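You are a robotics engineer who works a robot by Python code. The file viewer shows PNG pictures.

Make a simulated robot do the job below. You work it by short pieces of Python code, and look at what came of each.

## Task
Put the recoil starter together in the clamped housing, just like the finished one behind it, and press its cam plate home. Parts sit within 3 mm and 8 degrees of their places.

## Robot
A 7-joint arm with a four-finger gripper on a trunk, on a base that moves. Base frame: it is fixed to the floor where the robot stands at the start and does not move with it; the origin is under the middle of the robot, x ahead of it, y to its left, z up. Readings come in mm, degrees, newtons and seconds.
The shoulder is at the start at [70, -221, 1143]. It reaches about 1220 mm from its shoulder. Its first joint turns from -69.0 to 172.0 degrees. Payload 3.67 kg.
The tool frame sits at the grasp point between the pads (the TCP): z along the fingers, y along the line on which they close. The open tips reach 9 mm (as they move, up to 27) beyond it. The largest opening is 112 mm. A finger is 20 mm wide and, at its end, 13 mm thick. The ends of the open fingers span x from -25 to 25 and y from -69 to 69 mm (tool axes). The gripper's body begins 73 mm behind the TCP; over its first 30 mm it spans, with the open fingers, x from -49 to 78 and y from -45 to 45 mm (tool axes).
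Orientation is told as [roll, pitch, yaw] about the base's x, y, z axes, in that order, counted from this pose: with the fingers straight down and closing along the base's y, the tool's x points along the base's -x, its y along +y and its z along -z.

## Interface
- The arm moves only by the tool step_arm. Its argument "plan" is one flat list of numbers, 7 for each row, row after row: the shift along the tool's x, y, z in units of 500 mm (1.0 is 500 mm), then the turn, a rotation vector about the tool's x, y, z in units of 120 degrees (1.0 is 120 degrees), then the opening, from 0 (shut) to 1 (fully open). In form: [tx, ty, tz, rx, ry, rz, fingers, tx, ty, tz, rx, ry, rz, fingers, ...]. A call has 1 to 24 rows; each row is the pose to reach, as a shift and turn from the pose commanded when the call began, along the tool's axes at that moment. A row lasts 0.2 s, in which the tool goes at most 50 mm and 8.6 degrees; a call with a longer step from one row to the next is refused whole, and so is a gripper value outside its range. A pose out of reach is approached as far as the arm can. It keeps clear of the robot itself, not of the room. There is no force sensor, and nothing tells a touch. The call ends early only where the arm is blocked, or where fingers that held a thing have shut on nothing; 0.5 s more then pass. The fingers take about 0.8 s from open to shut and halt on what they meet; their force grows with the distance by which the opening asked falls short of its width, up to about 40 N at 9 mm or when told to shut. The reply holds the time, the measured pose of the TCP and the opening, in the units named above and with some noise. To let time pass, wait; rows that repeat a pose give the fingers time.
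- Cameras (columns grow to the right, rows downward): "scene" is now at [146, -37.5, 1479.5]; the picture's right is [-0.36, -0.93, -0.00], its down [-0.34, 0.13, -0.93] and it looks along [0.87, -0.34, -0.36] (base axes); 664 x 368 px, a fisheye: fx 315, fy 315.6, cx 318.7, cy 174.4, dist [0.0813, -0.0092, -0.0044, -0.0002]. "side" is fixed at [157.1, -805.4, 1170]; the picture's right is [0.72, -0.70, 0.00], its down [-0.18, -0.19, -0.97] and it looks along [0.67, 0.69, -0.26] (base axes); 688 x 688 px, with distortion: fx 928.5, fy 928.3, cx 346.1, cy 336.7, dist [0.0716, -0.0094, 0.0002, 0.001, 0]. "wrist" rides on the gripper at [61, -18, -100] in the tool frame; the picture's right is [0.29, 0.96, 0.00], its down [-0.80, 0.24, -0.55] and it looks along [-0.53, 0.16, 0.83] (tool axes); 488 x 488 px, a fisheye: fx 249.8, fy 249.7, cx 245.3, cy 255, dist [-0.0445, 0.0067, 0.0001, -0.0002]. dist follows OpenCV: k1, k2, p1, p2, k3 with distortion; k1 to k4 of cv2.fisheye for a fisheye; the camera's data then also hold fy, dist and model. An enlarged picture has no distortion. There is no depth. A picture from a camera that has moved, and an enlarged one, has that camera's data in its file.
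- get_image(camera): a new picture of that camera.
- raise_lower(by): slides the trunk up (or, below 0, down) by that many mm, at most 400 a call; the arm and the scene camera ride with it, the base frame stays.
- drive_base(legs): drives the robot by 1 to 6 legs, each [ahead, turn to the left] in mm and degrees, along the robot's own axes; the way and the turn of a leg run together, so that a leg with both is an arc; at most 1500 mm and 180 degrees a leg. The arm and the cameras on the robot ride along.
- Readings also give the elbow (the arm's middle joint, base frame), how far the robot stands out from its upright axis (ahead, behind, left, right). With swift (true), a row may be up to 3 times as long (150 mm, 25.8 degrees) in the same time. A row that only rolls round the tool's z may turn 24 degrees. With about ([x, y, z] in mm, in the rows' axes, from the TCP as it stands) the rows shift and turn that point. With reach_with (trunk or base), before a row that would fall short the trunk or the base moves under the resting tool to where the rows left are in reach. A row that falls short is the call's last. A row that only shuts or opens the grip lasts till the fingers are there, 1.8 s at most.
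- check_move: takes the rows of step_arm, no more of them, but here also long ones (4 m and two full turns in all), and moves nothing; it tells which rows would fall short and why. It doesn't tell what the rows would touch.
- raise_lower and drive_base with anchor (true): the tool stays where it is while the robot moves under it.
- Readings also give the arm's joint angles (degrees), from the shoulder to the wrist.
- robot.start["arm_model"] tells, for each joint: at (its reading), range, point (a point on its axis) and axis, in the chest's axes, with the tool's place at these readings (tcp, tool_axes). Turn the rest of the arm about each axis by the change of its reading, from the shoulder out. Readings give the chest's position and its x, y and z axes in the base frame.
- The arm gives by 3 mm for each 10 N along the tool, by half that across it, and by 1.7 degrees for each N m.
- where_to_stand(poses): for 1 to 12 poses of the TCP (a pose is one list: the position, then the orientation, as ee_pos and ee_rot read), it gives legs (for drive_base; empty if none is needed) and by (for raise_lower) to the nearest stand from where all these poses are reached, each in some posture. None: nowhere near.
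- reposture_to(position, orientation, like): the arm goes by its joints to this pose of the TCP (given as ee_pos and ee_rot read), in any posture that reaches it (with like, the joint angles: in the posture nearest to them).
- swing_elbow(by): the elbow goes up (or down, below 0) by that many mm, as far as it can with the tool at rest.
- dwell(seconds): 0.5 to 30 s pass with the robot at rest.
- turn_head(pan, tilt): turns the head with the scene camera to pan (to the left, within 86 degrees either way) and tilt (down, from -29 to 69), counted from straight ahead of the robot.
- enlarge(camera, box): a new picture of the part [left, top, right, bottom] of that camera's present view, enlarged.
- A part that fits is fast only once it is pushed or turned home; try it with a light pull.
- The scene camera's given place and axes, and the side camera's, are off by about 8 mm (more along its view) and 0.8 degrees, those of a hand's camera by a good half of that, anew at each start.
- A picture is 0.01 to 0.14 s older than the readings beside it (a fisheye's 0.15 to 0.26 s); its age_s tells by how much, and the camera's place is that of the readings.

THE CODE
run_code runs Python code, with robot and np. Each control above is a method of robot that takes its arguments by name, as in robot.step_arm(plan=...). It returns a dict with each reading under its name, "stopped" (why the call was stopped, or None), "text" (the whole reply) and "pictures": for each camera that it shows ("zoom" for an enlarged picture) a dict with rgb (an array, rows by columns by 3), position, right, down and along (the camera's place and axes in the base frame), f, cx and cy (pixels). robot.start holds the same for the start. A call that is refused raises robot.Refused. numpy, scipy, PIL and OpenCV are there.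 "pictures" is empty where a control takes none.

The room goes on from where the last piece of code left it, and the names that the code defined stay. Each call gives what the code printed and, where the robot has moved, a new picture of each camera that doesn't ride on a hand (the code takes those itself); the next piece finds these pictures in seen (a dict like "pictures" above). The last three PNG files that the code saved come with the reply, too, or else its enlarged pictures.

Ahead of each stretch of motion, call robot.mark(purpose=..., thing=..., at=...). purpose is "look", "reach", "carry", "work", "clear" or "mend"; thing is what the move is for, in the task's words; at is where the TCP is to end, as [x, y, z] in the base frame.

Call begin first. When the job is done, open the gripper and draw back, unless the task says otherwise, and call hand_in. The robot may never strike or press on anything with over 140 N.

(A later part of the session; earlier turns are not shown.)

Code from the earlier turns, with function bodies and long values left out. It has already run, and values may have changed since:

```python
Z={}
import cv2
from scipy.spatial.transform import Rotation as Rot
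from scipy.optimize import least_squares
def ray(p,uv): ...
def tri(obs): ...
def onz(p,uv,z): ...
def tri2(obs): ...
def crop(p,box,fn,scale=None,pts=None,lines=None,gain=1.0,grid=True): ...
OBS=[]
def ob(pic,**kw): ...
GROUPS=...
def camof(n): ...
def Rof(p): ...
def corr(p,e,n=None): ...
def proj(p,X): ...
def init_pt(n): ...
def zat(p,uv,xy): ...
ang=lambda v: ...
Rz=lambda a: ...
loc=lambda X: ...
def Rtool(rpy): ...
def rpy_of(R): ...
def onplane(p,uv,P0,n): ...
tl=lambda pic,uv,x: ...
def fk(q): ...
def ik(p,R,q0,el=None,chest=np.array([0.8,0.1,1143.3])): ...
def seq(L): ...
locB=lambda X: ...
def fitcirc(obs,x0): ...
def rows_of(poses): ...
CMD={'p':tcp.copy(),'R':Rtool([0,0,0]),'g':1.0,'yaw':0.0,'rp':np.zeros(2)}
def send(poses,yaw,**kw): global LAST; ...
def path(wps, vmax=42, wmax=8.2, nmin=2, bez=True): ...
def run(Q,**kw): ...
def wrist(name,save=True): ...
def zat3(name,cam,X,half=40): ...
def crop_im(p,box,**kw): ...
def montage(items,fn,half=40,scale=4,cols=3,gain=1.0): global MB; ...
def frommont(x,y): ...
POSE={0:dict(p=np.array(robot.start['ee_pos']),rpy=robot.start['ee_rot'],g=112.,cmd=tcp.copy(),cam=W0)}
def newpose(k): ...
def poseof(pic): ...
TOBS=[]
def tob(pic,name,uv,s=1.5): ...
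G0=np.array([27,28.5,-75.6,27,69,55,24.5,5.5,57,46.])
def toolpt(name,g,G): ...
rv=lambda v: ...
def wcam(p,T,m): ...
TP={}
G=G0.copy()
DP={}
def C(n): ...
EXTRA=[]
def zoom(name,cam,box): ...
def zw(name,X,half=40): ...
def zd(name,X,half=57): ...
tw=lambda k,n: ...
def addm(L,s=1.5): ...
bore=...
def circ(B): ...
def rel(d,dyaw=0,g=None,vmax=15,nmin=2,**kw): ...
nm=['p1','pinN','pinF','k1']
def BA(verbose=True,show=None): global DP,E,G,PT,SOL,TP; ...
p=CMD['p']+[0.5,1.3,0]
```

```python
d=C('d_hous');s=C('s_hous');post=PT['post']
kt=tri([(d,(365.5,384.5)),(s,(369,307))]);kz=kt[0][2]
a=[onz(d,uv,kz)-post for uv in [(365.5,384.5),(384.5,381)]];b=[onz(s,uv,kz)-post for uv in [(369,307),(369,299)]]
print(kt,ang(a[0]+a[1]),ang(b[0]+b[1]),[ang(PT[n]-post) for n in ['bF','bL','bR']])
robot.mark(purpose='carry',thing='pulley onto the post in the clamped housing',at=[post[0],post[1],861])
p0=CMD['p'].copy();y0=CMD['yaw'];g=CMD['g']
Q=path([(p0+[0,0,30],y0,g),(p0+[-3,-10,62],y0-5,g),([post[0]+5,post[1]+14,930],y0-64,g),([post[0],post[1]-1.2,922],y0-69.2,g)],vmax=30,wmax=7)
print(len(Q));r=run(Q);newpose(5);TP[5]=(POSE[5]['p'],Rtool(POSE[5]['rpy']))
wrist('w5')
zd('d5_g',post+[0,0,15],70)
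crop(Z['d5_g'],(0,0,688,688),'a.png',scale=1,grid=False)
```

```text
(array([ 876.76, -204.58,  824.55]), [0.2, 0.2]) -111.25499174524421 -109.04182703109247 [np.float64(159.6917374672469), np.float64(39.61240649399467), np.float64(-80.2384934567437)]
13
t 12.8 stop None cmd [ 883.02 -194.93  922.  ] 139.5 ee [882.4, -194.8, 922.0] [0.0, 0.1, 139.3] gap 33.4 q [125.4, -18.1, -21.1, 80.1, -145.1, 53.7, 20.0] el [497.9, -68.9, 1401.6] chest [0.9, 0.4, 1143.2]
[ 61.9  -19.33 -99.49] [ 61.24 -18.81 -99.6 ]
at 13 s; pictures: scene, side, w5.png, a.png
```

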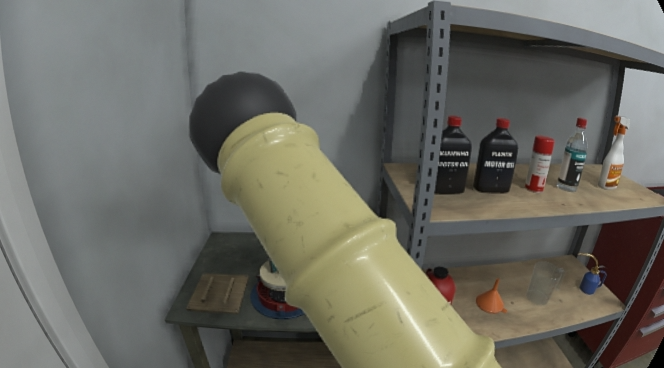

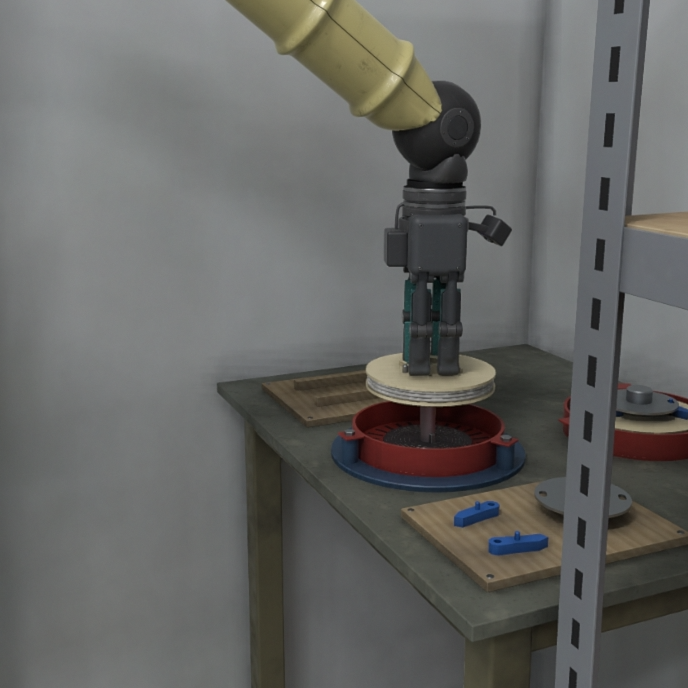

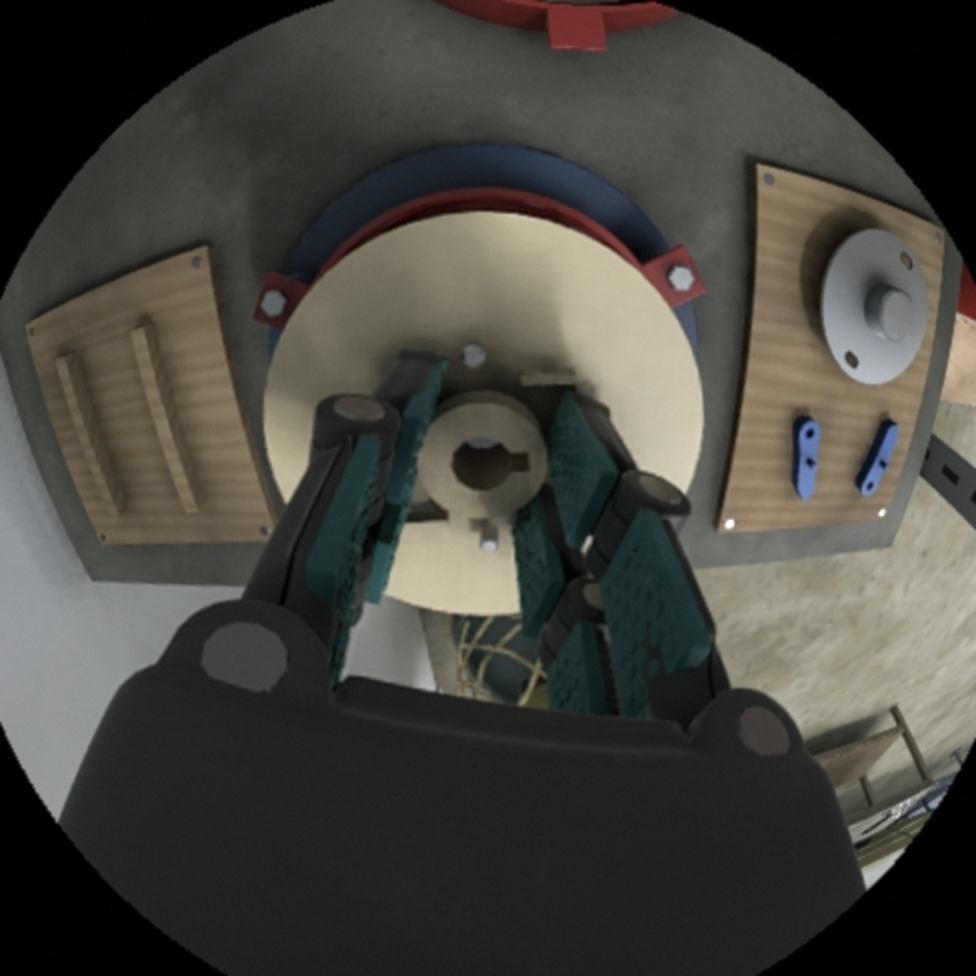

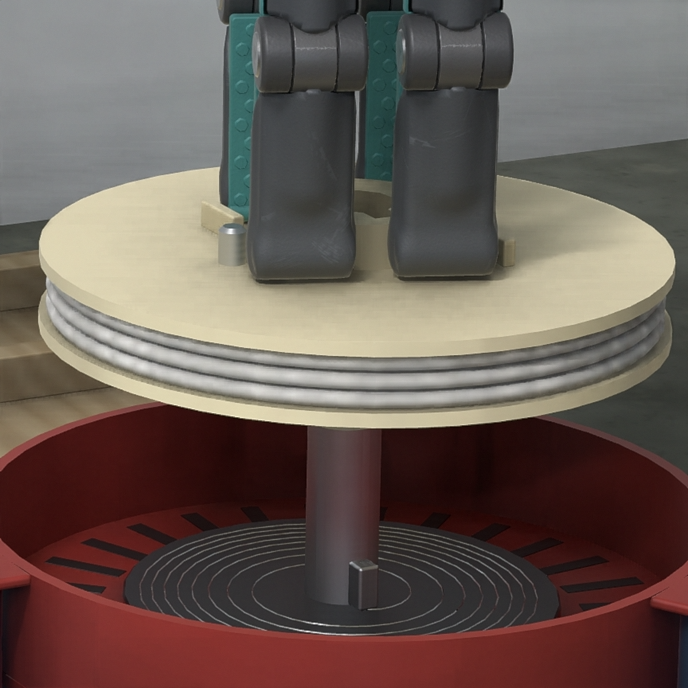

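```python
nm=['bL','bR','q1','q2','q4','p3','p2','Ah']
for n in nm: zw('w5_'+n,PT[n],30)
hub5=TP[5][0]+[0,0,-18.6]
zw('w5_hub',hub5,65);zoom('w5_fl','wrist',[125,95,360,315]);zd('d5_l',hub5+[-40,45,-25]);zd('d5_r',hub5+[40,-45,-25])
montage([('w5_'+n,PT[n],n) for n in nm],'m.png',half=90,scale=2,cols=4,gain=1.3)
crop(Z['w5_hub'],(150,40,380,440),'a.png',scale=3,gain=1.8)
```

```text
at 13 s; pictures: m.png, a.png
```

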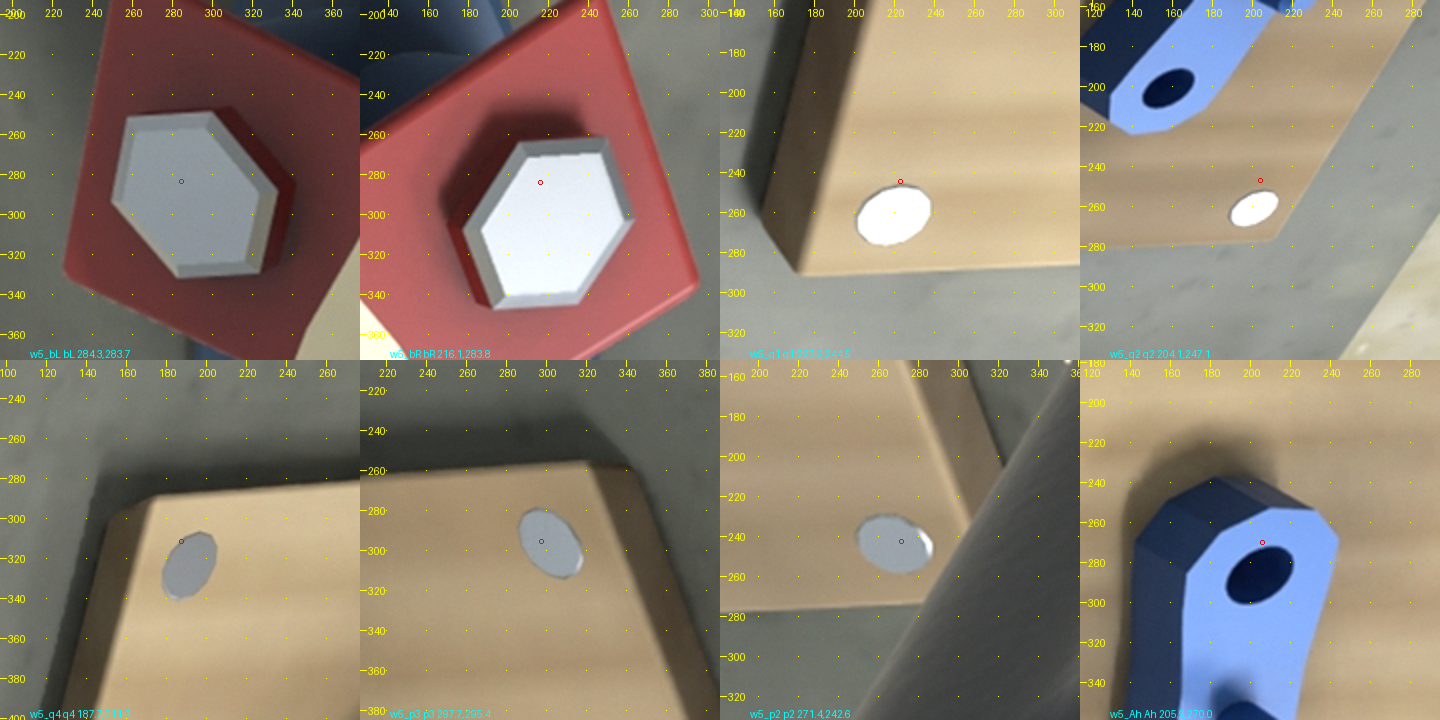

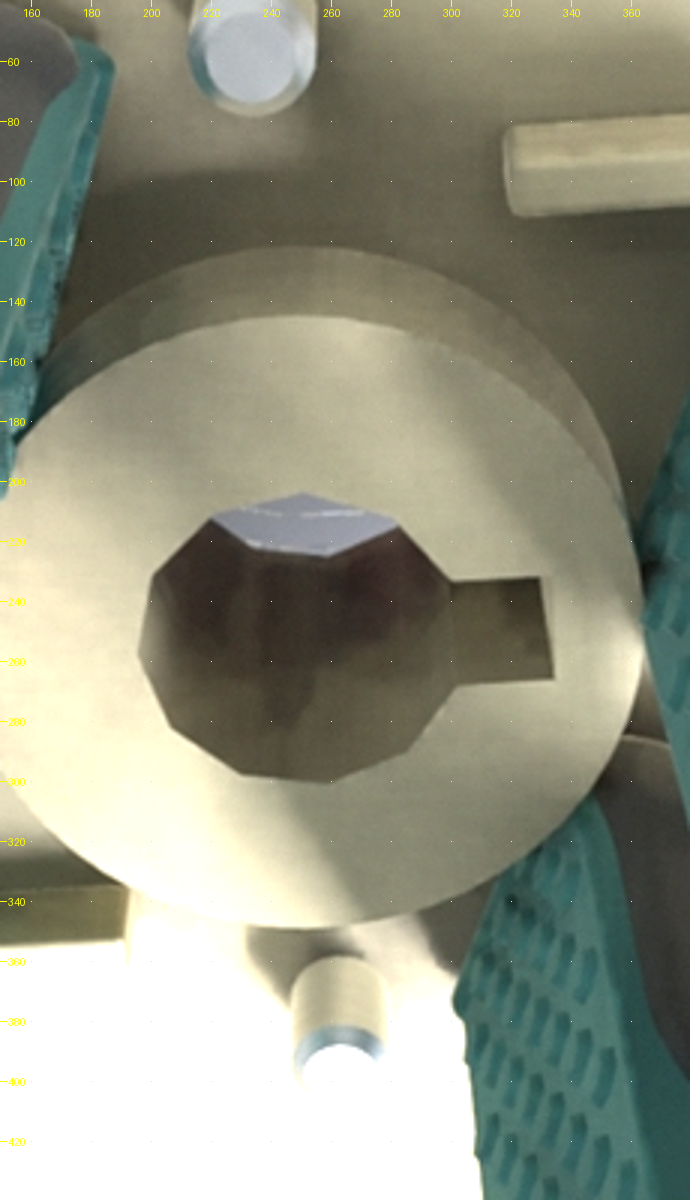

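```python
addm([(186.5,195.5),(554.5,224.5),(894,215.5),(1254,208),(189.5,566),(549.5,543),(894,543.5),(1259.5,575)])
BA(show=['post','bL','bR','bF','hub'])
print('bolt centre',(PT['bL']+PT['bR']+PT['bF'])/3,'TP',TP[5][0],rpy_of(TP[5][1]))
from scipy.ndimage import map_coordinates, gaussian_filter
def edges(pic,uv,nrm,rng=6,thr=4):
    im=Z[pic].get('_s')
    if im is None: im=Z[pic]['_s']=gaussian_filter(Z[pic]['rgb'].astype(float),(0.8,0.8,0))
    t=np.arange(-rng,rng+.01,.25);P=uv[:,None,:]+t[None,:,None]*nrm[:,None,:]
    V=np.stack([map_coordinates(im[...,c],[P[...,1],P[...,0]],order=3 if False else 1,mode='nearest') for c in range(3)],-1)
    g=np.linalg.norm(gaussian_filter(V,(0,2.5,0),order=(0,1,0),mode='nearest'),axis=-1)*4
    i=g.argmax(1);m=g.max(1);H,W=im.shape[:2]
    ok=(m>thr)&(i>1)&(i<len(t)-2)&(uv[:,0]>rng)&(uv[:,1]>rng)&(uv[:,0]<W-rng)&(uv[:,1]<H-rng)
    return uv+t[i][:,None]*nrm,ok
def arc(r,z,a0=0,a1=360,n=60,c=(0,0)):
    a=np.radians(np.linspace(a0,a1,n));return np.c_[c[0]+r*np.cos(a),c[1]+r*np.sin(a),np.full(n,float(z))],np.c_[-np.sin(a),np.cos(a),np.zeros(n)]
def seg(A,B,n=12):
    A=np.array(A,float);B=np.array(B,float);t=np.linspace(.1,.9,n)[:,None];return A+t*(B-A),np.tile((B-A)/np.linalg.norm(B-A),(n,1))
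def fit(model,x0,pts=None,prior=None,rngs=(14,6,3),fs=.6):
    # model(x)-> list of (pic,X,T) in the world; pts(x)-> list of (pic,X,uv)
    x=np.array(x0,float);Cc={}
    def cam(p):
        if p not in Cc: Cc[p]=C(p)
        return Cc[p]
    for rng in rngs:
        M=[]
        for pic,X,T in model(x):
            uv=proj(cam(pic),X);t=proj(cam(pic),X+T*.01)-uv;t/=np.linalg.norm(t,axis=1)[:,None];n=np.c_[-t[:,1],t[:,0]]
            e,ok=edges(pic,uv,n,rng);M.append((e,n,ok))
        def res(x):
            r=[(((proj(cam(pic),X)-e)*n).sum(1))[ok] for (pic,X,T),(e,n,ok) in zip(model(x),M)]
            if pts: r+=[(proj(cam(pic),X)-uv)*2 for pic,X,uv in pts(x)]
            if prior: r.append(prior(x))
            return np.concatenate(r)
        s=least_squares(res,x,loss='cauchy',f_scale=max(fs,rng/5));x=s.x
    print('fit',x,'n',len(s.fun),'med',np.median(np.abs(s.fun)).round(2))
    return x
def overlay(pic,curves,fn,box=None,scale=None,gain=1.3):
    H,W=Z[pic]['rgb'].shape[:2];c=C(pic)
    crop(Z[pic],box or (0,0,W,H),fn,scale=scale,lines=[list(proj(c,X)) for p,X,T in curves if p==pic],gain=gain)
def place(x,cv):
    R=Rot.from_euler('zxy',[x[5],x[3],x[4]],degrees=True).as_matrix()
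    return (cv[0]@R.T+x[:3],cv[1]@R.T) if isinstance(cv,tuple) else np.asarray(cv,float)@R.T+x[:3]
# bore corners in the pulley's own frame
ka=ang(PT['pinF']-PT['pinN'])-90
BL=np.array([Rz(-ka)@(onz(C('w2_hub'),uv,PT['hub'][2])-PT['hub']) for uv in bore]+[Rz(-ka)@(PT[k]-PT['hub']) for k in('k1','k2','pinF','pinN')]);print(BL)
uv5=(np.array([(451,582),(400,523),(302,492),(209,518),(151,578),(138,653),(169,727),(242,775),(328,783),(407,751),(457,686),(541,576),(555,679),(251,65),(341,1077)])+.5)/3-.5+[150,40]
pp=lambda x:[('w5_hub',place(x,b),uv) for b,uv in zip(BL[:14],uv5)]
x=least_squares(lambda x:np.concatenate([proj(C(p),X)-uv for p,X,uv in pp(x)]+[x[3:5]]),np.r_[hub5,0,0,-110]).x;print(x)
def pm(x):
    R=x[6]
    return [('w5_fl',*place(x,arc(R,-10,-10,195))),('w5_fl',*place(x,arc(R,-10,245,275,12))),
      ('d5_g',*place(x,arc(R,-10,195,255,20))),('d5_g',*place(x,arc(R,-10,45,110,20))),('d5_g',*place(x,arc(R,-28,250,410,50)))]
x5=fit(pm,np.r_[x,68],pp)
overlay('w5_fl',pm(x5),'a.png',scale=2);overlay('d5_g',pm(x5),'b.png',scale=2)
print('bottom of bore',place(x5,[0,0,-28])-PT['post'])
print([zat(C('w5_hub'),(np.array(q)+.5)/3-.5+[150,40],place(x5,BL[i]))-place(x5,BL[i]) for q,i in [((254,550),7),((328,557),8)]])
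```

```text
cost 77.8 187 {'scene': array([-7.49,  1.6 , 10.25,  0.38, -0.5 ,  0.04]), 'side': array([-1.41, -4.  ,  0.21,  0.43,  0.5 ,  0.13]), 'wrist': array([ 1.8 ,  1.18, -3.92,  0.24,  0.12,  0.2 ])} G [ 25.99  28.36 -78.17  26.35  69.41  55.85  24.72   5.32  57.92  47.84]
post [ 882.65 -193.67  856.36] [0.39 0.39 0.63]
bL [ 953.75 -134.87  838.52] [0.41 0.41 0.62]
bR [ 897.99 -284.49  838.54] [0.42 0.41 0.62]
bF [ 796.06 -161.55  838.52] [0.39 0.39 0.62]
hub [949.65   0.59 848.84] [0.45 0.44 0.63]
('d_g3', 'pv++', (157, 131), 1.5) [ 3.63 -1.58]
('w1_pvp', 'pv++', (203, 206), 4) [1.43 7.81]
bolt centre [ 882.6  -193.63  838.53] TP [ 883.52 -195.4   921.32] [ -0.16  -0.04 139.76]
[[  8.04   3.09   0.  ]
 [  5.27   6.87   0.  ]
 [  0.77   8.61   0.  ]
 [ -3.85   7.76   0.  ]
 [ -7.35   4.57   0.  ]
 [ -8.69   0.05   0.  ]
 [ -7.38  -4.56   0.  ]
 [ -3.89  -7.76   0.  ]
 [  0.75  -8.67   0.  ]
 [  5.21  -6.92   0.  ]
 [  8.08  -3.11   0.  ]
 [ 13.31   3.08  -0.  ]
 [ 13.27  -3.05   0.  ]
 [  0.02  30.1   -2.01]
 [  0.02 -30.02  -2.01]]
[ 883.12 -195.2   902.27    0.07   -0.22 -109.58]
fit [ 883.83 -195.42  903.86   -0.08    0.02 -108.85   67.83] n 174 med 0.33
bottom of bore [ 1.16 -1.79 19.5 ]
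[array([  0.02,   0.04, -27.84]), array([  0.03,   0.07, -27.91])]
at 13 s; pictures: a.png, b.png
```

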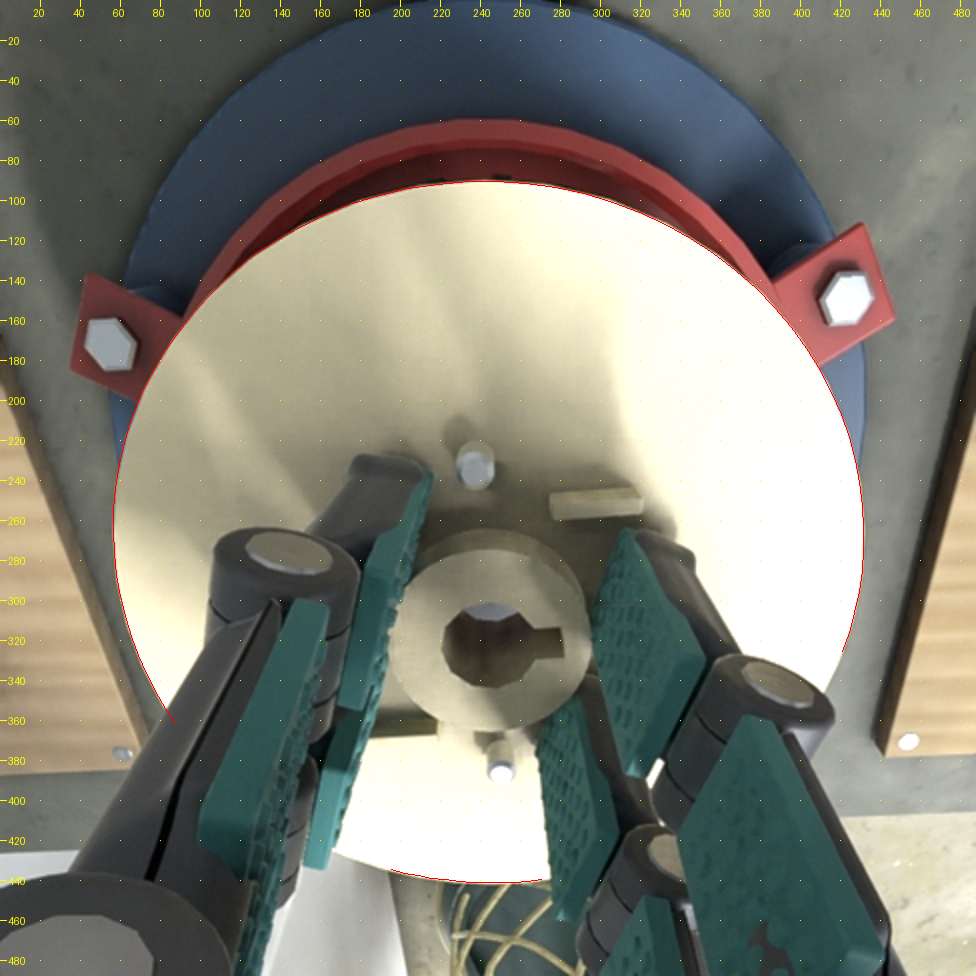

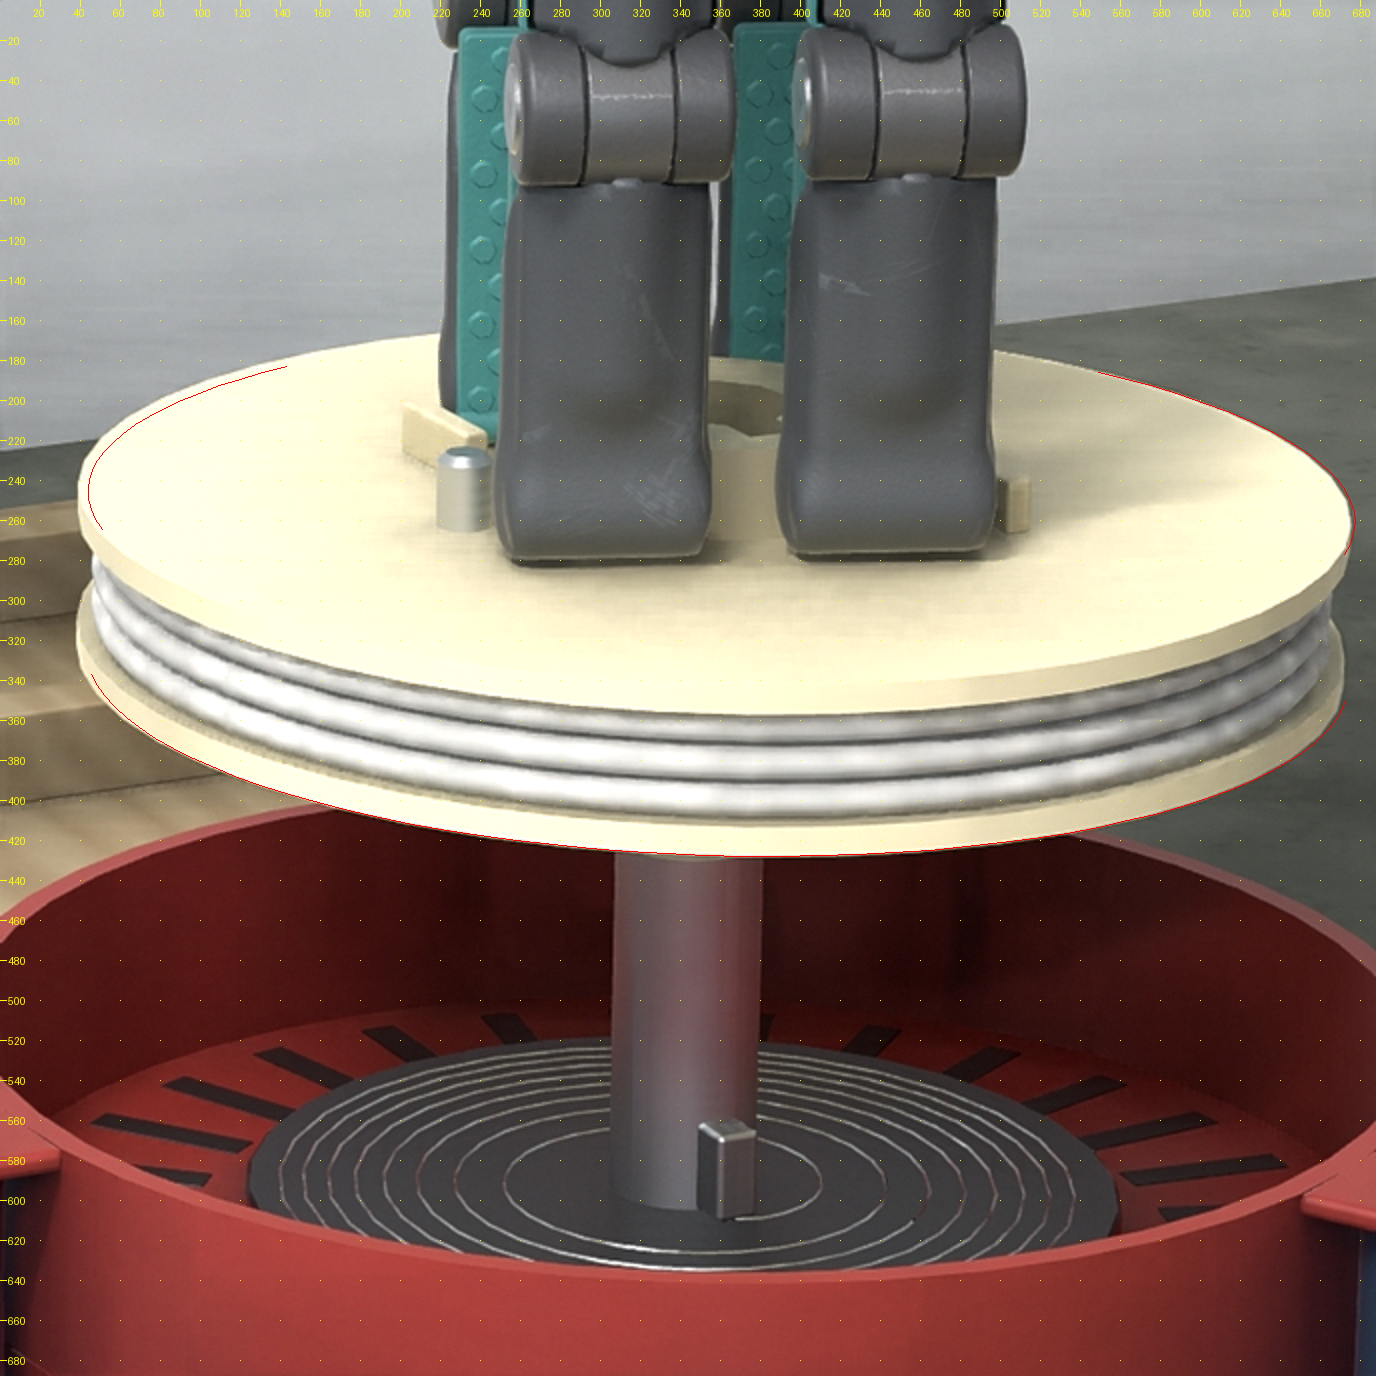

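```python
def pms(x):
    R=x[6];o=[]
    for pic in ('d5_g','d5_l','d5_r'):
        o+=[(pic,*place(x,arc(R,-10,195,245,20))),(pic,*place(x,arc(R,-10,55,110,20))),(pic,*place(x,arc(R,-28,240,420,50)))]
    return o
xs=fit(pms,np.r_[883.3,-195.0,903.8,0,0,-109,68.2],prior=lambda x:np.r_[x[5]+109,10*x[3:5],10*((x[0]-883.5)*.77+(x[1]+195.3)*.64)],fs=2)
xw=fit(lambda x:pm(x)[:2],np.r_[883.3,-195.0,903.3,0,0,-109,68.2],pp,prior=lambda x:np.r_[x[3:5]],fs=2)
xa=fit(lambda x:pm(x)[:2]+pms(x),np.r_[883.3,-195.0,903.6,0,0,-109,68.2],pp,fs=2)
# post silhouette in the same side picture
print(proj(C('d5_g'),PT['post']+[0,0,-20]),edges('d5_g',np.array([[307.,500],[379.,500]]),np.array([[1.,0],[1,0]])))
print([(proj(C(p),X)-uv).round(1) for p,X,uv in pp(xa)])
```

```text
fit [ 883.22 -194.97  904.21    0.27    0.08 -109.     68.12] n 184 med 0.24
fit [ 883.11 -195.23  902.27    0.29   -0.03 -109.57   68.64] n 101 med 0.24
fit [ 883.2  -195.19  904.23    0.28    0.12 -109.71   68.14] n 279 med 0.49
[343.01 498.89] (array([[305.5, 500. ],
       [379.5, 500. ]]), array([ True,  True]))
[array([-0.4,  5.7]), array([-2.7,  4.4]), array([-0.3,  6.2]), array([0.9, 4.6]), array([-0.3,  4.8]), array([-1.3,  6. ]), array([-0.2,  6.1]), array([-1.1,  5.8]), array([-0.8,  6.2]), array([-0.4,  5.9]), array([-0.3,  5.9]), array([3.6, 5.6]), array([-0.3,  5.9]), array([-0.5,  2.8])]
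at 13 s; pictures: none, as the robot has not moved
```

```python
old={k:Z[k] for k in ['w5_hub','w5_fl','d5_g']}
TPs=TP[5];TP[5]=(POSE[5]['p'],Rtool(POSE[5]['rpy']));zw('w5_hub2',hub5,65);TP[5]=TPs
zoom('w5_fl2','wrist',[125,95,360,315]);zd('d5_g2',post+[0,0,15],70)
for k in old:
    a=old[k];b=Z[k+'2'];print(k,[(a[q],b[q]) for q in('f','cx','cy','age_s','position')],cv2.phaseCorrelate(a['rgb'].mean(2),b['rgb'].mean(2)))
cv=[('w5_fl2',*place(xa,arc(68.14,-10))),('w5_fl2',*place(xa,arc(18,0))),('w5_fl2',*place(xa,arc(18,-10))),('w5_fl2',place(xa,BL[:11]),None),('w5_fl2',*place(xa,arc(2.1,-2,c=(0,30)))),('w5_fl2',*place(xa,arc(2.1,-2,c=(0,-30))))]
overlay('w5_fl2',cv,'a.png',box=(150,190,350,460),scale=4,gain=1.1)
```

```text
w5_hub [(868.1, 868.1), (264.9, 264.9), (333.6, 333.6), (0.215, 0.215), (array([ 941.8, -220.4, 1021.6]), array([ 941.8, -220.4, 1021.6]))] ((-0.0009484399020323053, 0.00808343623864971), 0.9627627566384803)
w5_fl [(387.1, 387.1), (251.1, 251.1), (358.6, 358.6), (0.215, 0.215), (array([ 941.8, -220.4, 1021.6]), array([ 941.8, -220.4, 1021.6]))] ((-0.001857209427498674, 0.0019616233909687253), 0.9673187561561801)
d5_g [(4565.0, 4565.0), (-57.9, -57.9), (87.1, 87.1), (0.059, 0.059), (array([ 157.1, -805.4, 1170. ]), array([ 157.1, -805.4, 1170. ]))] ((-0.003644124029960949, -0.0015506505060898235), 0.985375768120867)
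at 13 s; pictures: a.png
```

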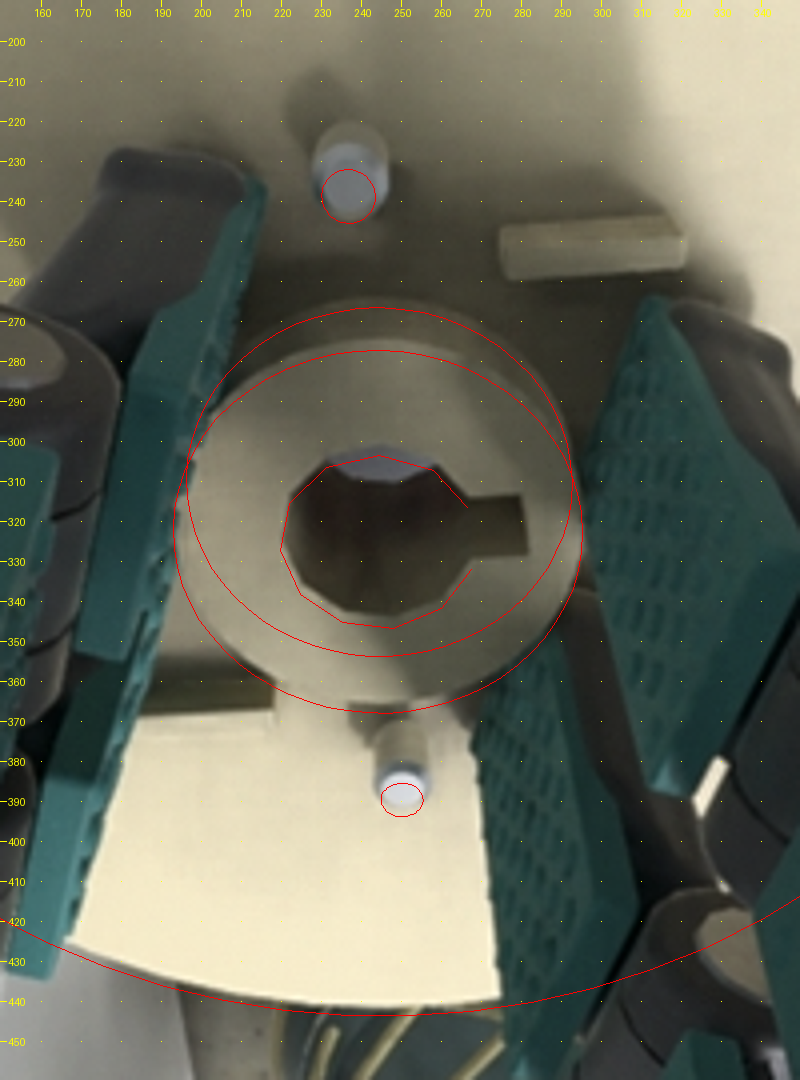

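```python
def pm0(x):
    R=x[6];o=[]
    for pic in ('d_pul','d3_g'):
        o+=[(pic,*place(x,arc(R,-10,125,175,20))),(pic,*place(x,arc(R,-10,-10,40,20))),(pic,*place(x,arc(R,-x[7],175,350,50)))]
    return o
h=PT['hub'];print(h)
fit(pm0,np.r_[h,0,0,-40.4,68,28],prior=lambda x:np.r_[x[5]+40.4,100*x[3:5],10*((x[0]-h[0])*.7+(x[1]-h[1])*.71)],fs=2)
fit(lambda x:[('w2',*place(x,arc(x[6],-10,-10,165))),('w2',*place(x,arc(x[6],-10,235,285,20)))],np.r_[h,0,0,-40.4,68],prior=lambda x:np.r_[x[5]+40.4,100*x[3:5],100*(x[2]-h[2])],rngs=(4,2))
for n in ['kn-+','lo--']: print(n,proj(C('d5_g'),tw(5,n)))
print(TP[5][1].T@(xw[:3]-TP[5][0]))
```

```text
[949.65   0.59 848.84]
fit [949.7    0.55 848.8   -0.    -0.   -40.4   68.04  28.07] n 184 med 0.22
fit [949.73   1.22 848.84   0.     0.   -40.4   68.01] n 83 med 0.01
kn-+ [260.59  60.17]
lo-- [231.83 216.83]
[-0.41  0.18 19.05]
at 13 s; pictures: none, as the robot has not moved
```

```python
def find_circle(pic,X,r,search=4,step=.15):
    c=C(pic);n=int((search+r+2)/step);g=np.arange(-n,n+1)*step
    W=np.stack([X[0]+g[None,:]+0*g[:,None],X[1]+g[:,None]+0*g[None,:],np.full((2*n+1,)*2,X[2])],-1)
    uv=proj(c,W).astype(np.float32);im=cv2.remap(Z[pic]['rgb'].astype(np.float32),uv[...,0],uv[...,1],cv2.INTER_LINEAR,borderMode=cv2.BORDER_REPLICATE)
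    gx=gaussian_filter(im,(1,1,0),order=(0,1,0));gy=gaussian_filter(im,(1,1,0),order=(1,0,0))
    m=int(search/step);S=np.zeros((2*m+1,2*m+1))
    for a in np.linspace(0,2*np.pi,48,endpoint=False):
        i=int(round(r*np.sin(a)/step));j=int(round(r*np.cos(a)/step));sl=(slice(n+i-m,n+i+m+1),slice(n+j-m,n+j+m+1))
        S+=np.sqrt(np.linalg.norm(gx[sl]*np.cos(a)+gy[sl]*np.sin(a),axis=-1))
    i,j=np.unravel_index(S.argmax(),S.shape);x=np.array([X[0]+(j-m)*step,X[1]+(i-m)*step,r])
    for it in range(2):
        A,T=arc(x[2],X[2],0,354,60,x[:2]);uv=proj(c,A);t=proj(c,A+T*.01)-uv;t/=np.linalg.norm(t,axis=1)[:,None]
        e,ok=edges(pic,uv,np.c_[-t[:,1],t[:,0]],3,thr=1.0);B=np.array([onz(c,q,X[2]) for q in e[ok]])
        s=least_squares(lambda x:np.linalg.norm(B[:,:2]-x[:2],axis=1)-x[2],x,loss='cauchy',f_scale=.1);x=s.x
    return proj(c,np.r_[x[:2],X[2]]),x,float(np.median(np.abs(s.fun))),ok.mean()
RAD={'q1':3,'q2':3,'q3':3,'q4':3,'p1':3,'p2':3,'p3':3,'Ah':3.25,'Bh':3.25,'post':6.5}
for o in OBS:
    if o[0].startswith('w5') and o[1] in RAD:
        f=find_circle(o[0],PT[o[1]],RAD[o[1]]);print(o[1],f[0]-o[2],f[1][2].round(2),round(f[2],3),round(f[3],2))
def settle():
    global LAST
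    LAST=robot.dwell(seconds=0.5);print('t',LAST['time'],LAST['ee_pos'],LAST['ee_rot'],LAST['finger_gap'])
def locate(k,names):
    newpose(k);p0=POSE[k]['p'];R0_=Rtool(POSE[k]['rpy']);TP[k]=(p0,R0_);L=[]
    for n in names:
        pic='w%d_%s'%(k,n)
        try:
            zw(pic,PT[n],30);f=find_circle(pic,PT[n],RAD[n],search=5)
        except Exception as e: print(n,'fail',e);continue
        if f[2]<.09 and f[3]>.75 and abs(f[1][2]-RAD[n])<.3: L.append((pic,n,tuple(f[0]),1.5))
        else: print('skip',n,f[1][2],f[2:])
    def res(x):
        T=(p0+x[:3],rv(x[3:])@R0_)
        return np.concatenate([proj(wcam(Z[p],T,E['wrist']),PT[n])-uv for p,n,uv,s in L]+[x/[1,1,1,.25,.25,.25]])
    s=least_squares(res,np.zeros(6),loss='soft_l1',f_scale=2);TP[k]=(p0+s.x[:3],rv(s.x[3:])@R0_)
    print('pose',k,TP[k][0],rpy_of(TP[k][1]),'vs cmd',TP[k][0]-CMD['p'],'res',s.fun[:-6].round(1));return L
robot.mark(purpose='carry',thing='pulley onto the post in the clamped housing',at=[882.6,-193.7,861])
r=rel([-0.55,1.3,-16.5],dyaw=-0.7,vmax=10);settle()
L6=locate(6,['q1','q2','q4','p3','p2','Ah','Bh'])
def pulley_meas(k,x0):
    zoom('w%d_fl'%k,'wrist',[125,95,360,315]);zd('d%d_l'%k,x0[:3]+[-25,30,-25]);zd('d%d_r'%k,x0[:3]+[25,-30,-25])
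    zoom('w%d_hub'%k,'wrist',[176,166,306,296])
    def ms(x):
        o=[]
        for pic in ('d%d_l'%k,'d%d_r'%k): o+=[(pic,*place(x,arc(68.03,-10,195,245,20))),(pic,*place(x,arc(68.03,-10,55,110,20))),(pic,*place(x,arc(68.03,-28,240,420,50)))]
        return o
    def mw(x):
        p='w%d_fl'%k;h='w%d_hub'%k
        return [(p,*place(x,arc(68.03,-10,-10,195))),(p,*place(x,arc(68.03,-10,245,275,12))),(h,*place(x,arc(18,0,50,130,20))),(h,*place(x,seg(BL[0],BL[11]))),(h,*place(x,seg(BL[10],BL[12])))]+[(h,*place(x,seg(BL[i],BL[i+1],6))) for i in range(10)]
    a=fit(mw,x0,prior=lambda x:x[3:5],fs=1.5)
    b=fit(ms,a,prior=lambda x:np.r_[x[5]-a[5],x[3:5],10*((x[0]-a[0])*.77+(x[1]-a[1])*.64)],fs=1.5)
    print('bore bottom vs post: wrist',place(a,[0,0,-28])-PT['post'],'side',place(b,[0,0,-28])-PT['post'])
    return a,b
inh=TP[5][1].T@(xw[:3]-TP[5][0])
a,b=pulley_meas(6,np.r_[TP[6][0]+TP[6][1]@inh,0,0,-110.3])
```

```text
q1 [-0.17  0.12] 3.0 0.004 1.0
q2 [-0.07  0.27] 2.98 0.012 1.0
q4 [-0.27 -0.22] 3.18 0.046 1.0
p3 [0.18 0.24] 2.92 0.05 1.0
p2 [0.04 0.91] 3.01 0.058 1.0
Ah [-0.13  0.08] 3.16 0.003 1.0
t 14.0 stop None cmd [ 882.47 -193.63  905.5 ] 138.8 ee [881.4, -192.3, 904.7] [0.1, -0.1, 138.9] gap 33.4 q [124.3, -18.3, -21.1, 80.3, -144.4, 52.6, 20.2] el [501.9, -70.6, 1395.6] chest [1.0, 0.4, 1143.2]
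t 14.5 [881.6, -192.7, 904.7] [0.0, -0.1, 138.9] 33.4
pose 6 [ 881.75 -193.03  904.77] [ -0.16  -0.01 138.88] vs cmd [-0.72  0.6  -0.73] res [-0.2 -0.6 -0.4 -0.2  0.4  0.5  0.2  0.4 -0.5 -0.   0.5  0.1  0.4  0.2]
fit [ 881.94 -193.17  886.86    0.36    0.09 -110.8 ] n 177 med 0.22
fit [ 881.85 -193.12  886.97    0.29    0.12 -110.79] n 103 med 0.12
bore bottom vs post: wrist [-0.76  0.68  2.49] side [-0.86  0.69  2.61]
at 14 s; pictures: scene, side, 128_zoom.png, 129_zoom.png, 130_zoom.png
```

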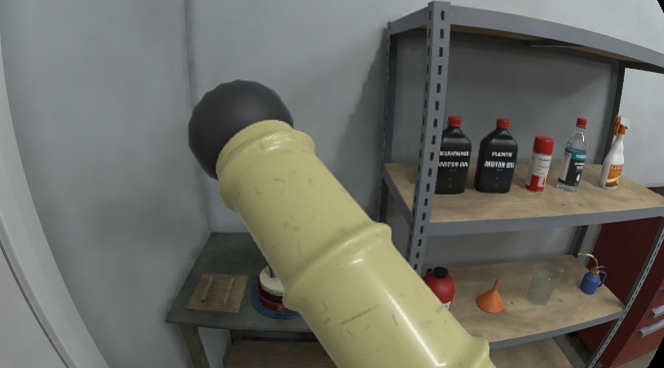

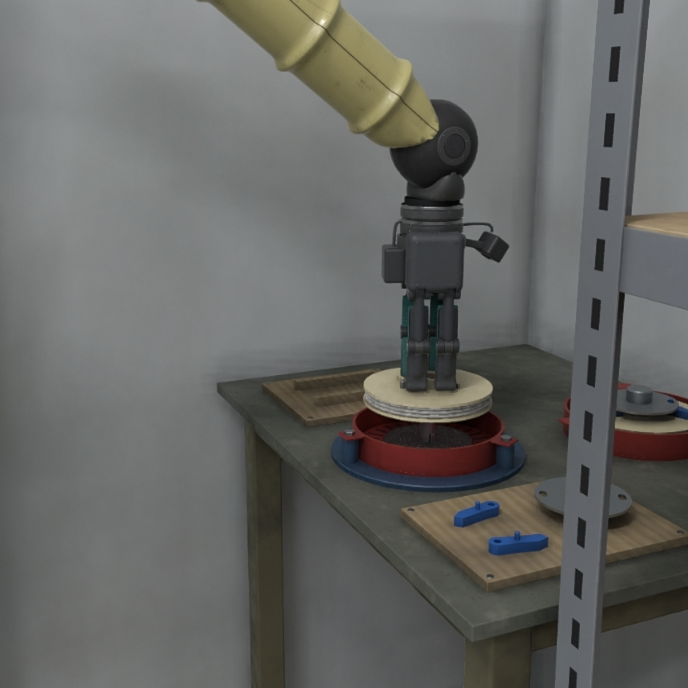

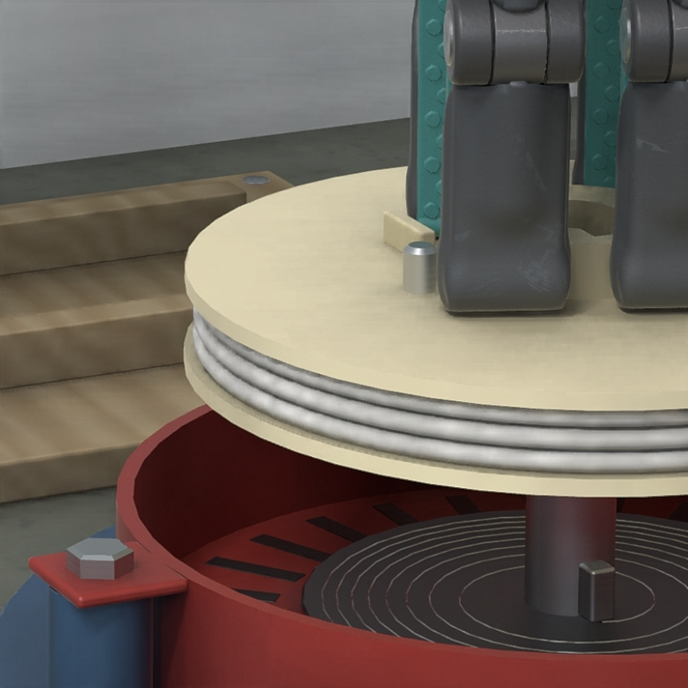

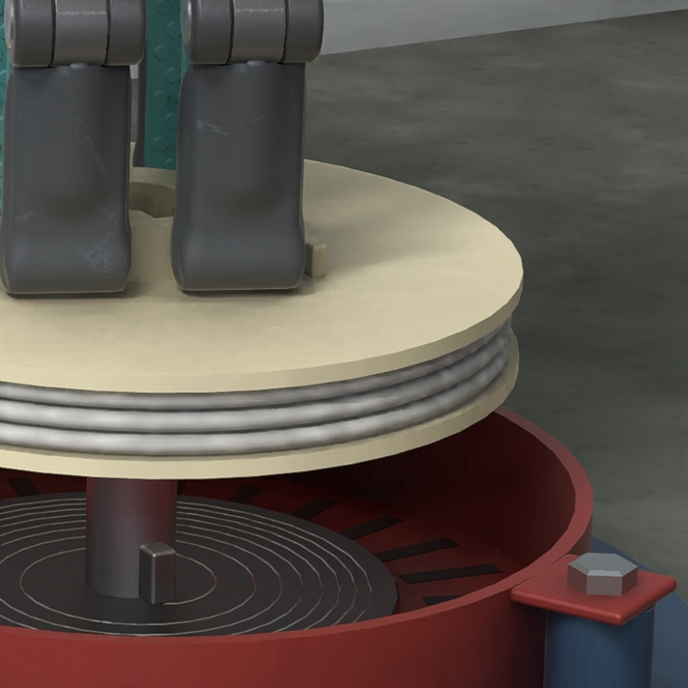

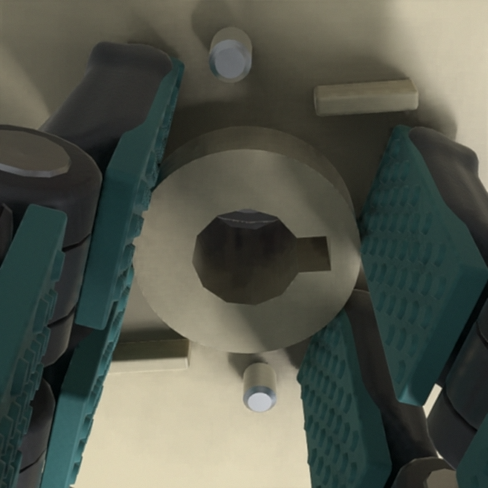

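```python
OBS+=L6
inh=TP[6][1].T@(a[:3]-TP[6][0])
p=CMD['p']+[0.75,-0.6,0];y=CMD['yaw']+0.5;g=CMD['g']
r=run(np.array([np.r_[p+[0,0,dz],y,g] for dz in (-0.7,-2.5,-5,-8,-10)]))
L7=locate(7,['q1','q2','q4','p3','Ah','Bh'])
a,b=pulley_meas(7,np.r_[TP[7][0]+TP[7][1]@inh,0,0,-110.3])
```

```text
t 16.0 stop None cmd [ 883.22 -194.23  895.5 ] 139.3 ee [882.4, -195.6, 894.8] [-0.1, -0.1, 139.3] gap 33.4 q [123.4, -18.1, -21.1, 80.0, -144.2, 52.0, 19.5] el [504.8, -73.2, 1388.2] chest [1.0, 0.3, 1143.2]
pose 7 [ 882.52 -194.07  894.4 ] [ -0.21  -0.03 139.36] vs cmd [-0.7   0.16 -1.1 ] res [-0.5 -0.5  0.1 -0.1 -0.1  0.6 -0.2  0.1  0.1  0.2  0.5  0.2]
fit [ 882.73 -194.19  876.48    0.43    0.1  -110.39] n 169 med 0.24
fit [ 882.54 -194.06  876.5     0.31    0.16 -110.38] n 103 med 0.25
bore bottom vs post: wrist [ 0.02 -0.32 -7.88] side [-0.2  -0.25 -7.86]
at 16 s; pictures: scene, side, 141_zoom.png, 142_zoom.png, 143_zoom.png
```

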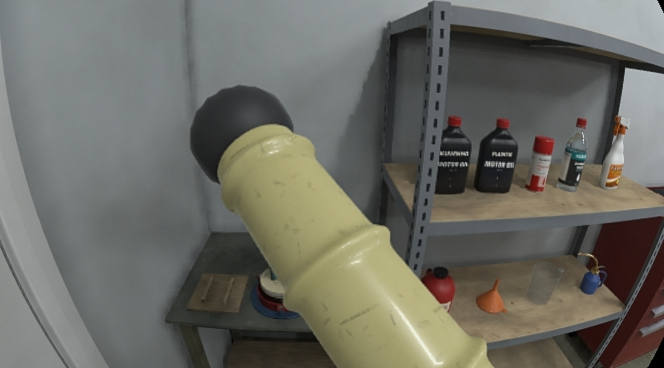

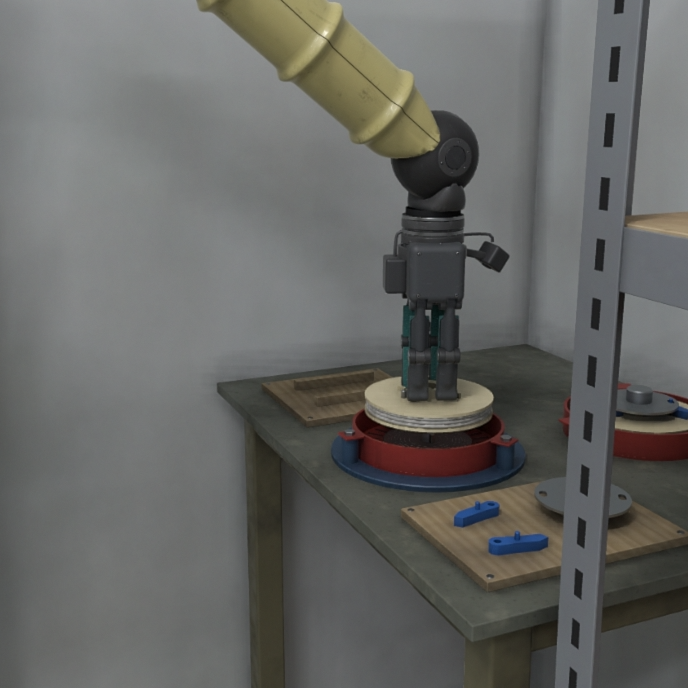

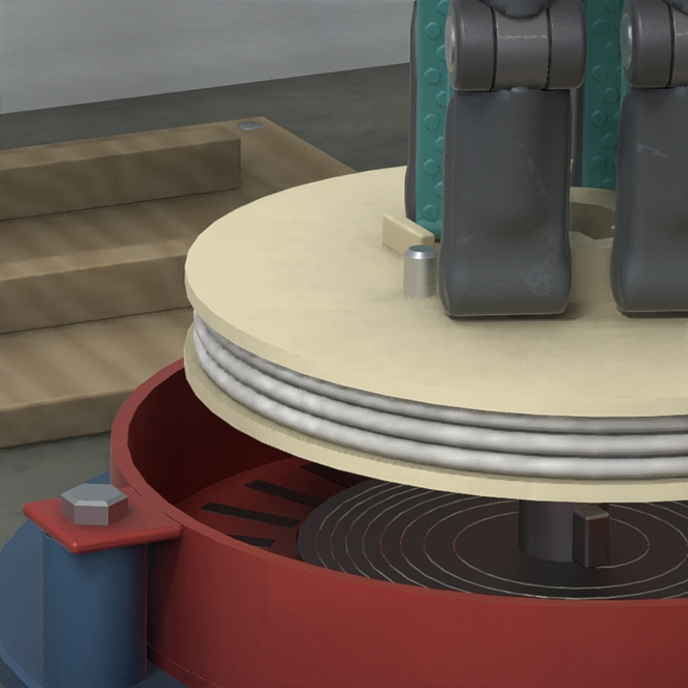

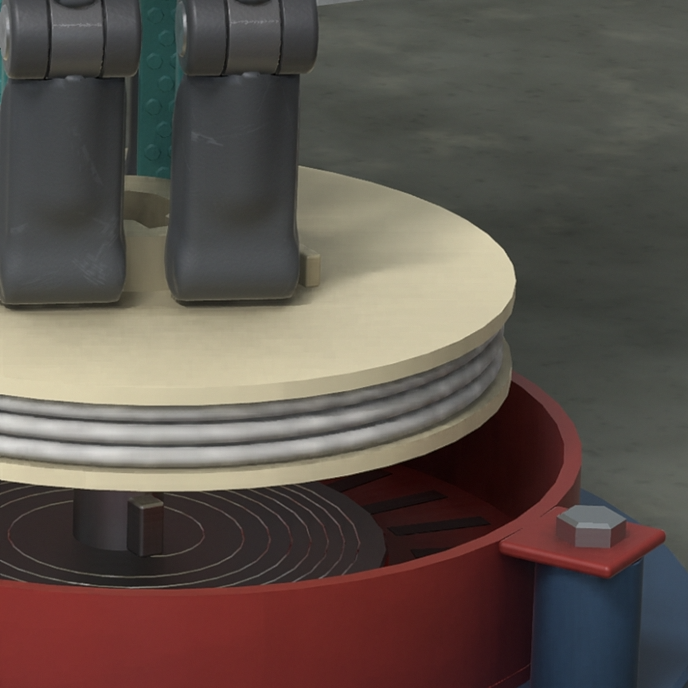

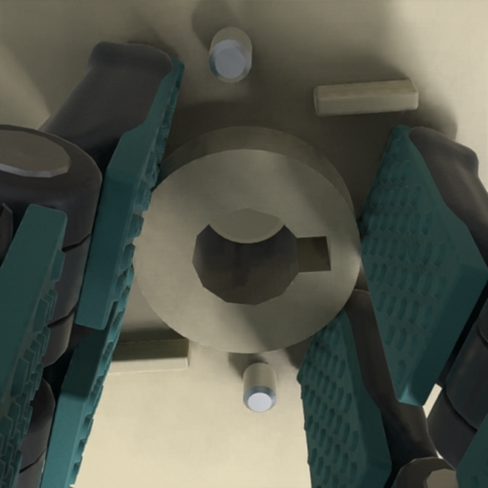

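```python
p=CMD['p']+[0,0.2,0]
r=run(np.array([np.r_[p+[0,0,dz],y,g] for dz in (-3,-9,-15,-20,-23,-26,-28.5)]))
L8=locate(8,['q1','q2','q4','p3','Ah','Bh'])
if TP[8][0][2]-CMD['p'][2]<0.5:
    p=CMD['p'].copy()
    r=run(np.array([np.r_[p+[0,0,dz],y,g] for dz in (-2.5,-5,-7)]))
    L9=locate(9,['q1','q2','q4','p3','Ah','Bh']);k=9
else: k=8
zd('d%d_g'%k,PT['post']+[0,0,-15],80);zoom('w%d_hub'%k,'wrist',[176,166,306,296])
print(TP[k][0]+TP[k][1]@inh)
```

```text
t 17.7 stop None cmd [ 883.22 -194.03  867.  ] 139.3 ee [883.3, -194.3, 866.7] [0.0, -0.1, 139.3] gap 33.4 q [121.5, -17.6, -20.4, 79.6, -144.3, 50.1, 19.6] el [511.7, -76.0, 1375.7] chest [0.2, -0.2, 1142.4]
pose 8 [ 882.77 -193.75  866.84] [ -0.18   0.03 139.38] vs cmd [-0.45  0.28 -0.16] res [-0.3 -0.6 -0.1 -0.   0.   0.5 -0.2  0.2  0.3  0.1  0.3  0.2]
t 18.5 stop None cmd [ 883.22 -194.03  860.  ] 139.3 ee [882.2, -194.6, 861.8] [0.0, 0.0, 139.3] gap 33.4 q [121.0, -17.7, -20.5, 79.6, -144.1, 49.7, 19.5] el [513.1, -76.8, 1372.1] chest [0.0, -0.1, 1142.5]
pose 9 [ 882.69 -193.79  862.38] [ -0.18  -0.01 139.39] vs cmd [-0.53  0.25  2.38] res [-0.3 -0.5 -0.1 -0.  -0.3  0.6 -0.3  0.   0.4  0.1  0.5  0.1]
[ 882.88 -193.91  844.46]
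at 19 s; pictures: scene, side, 160_zoom.png, 161_zoom.png, 162_zoom.png
```

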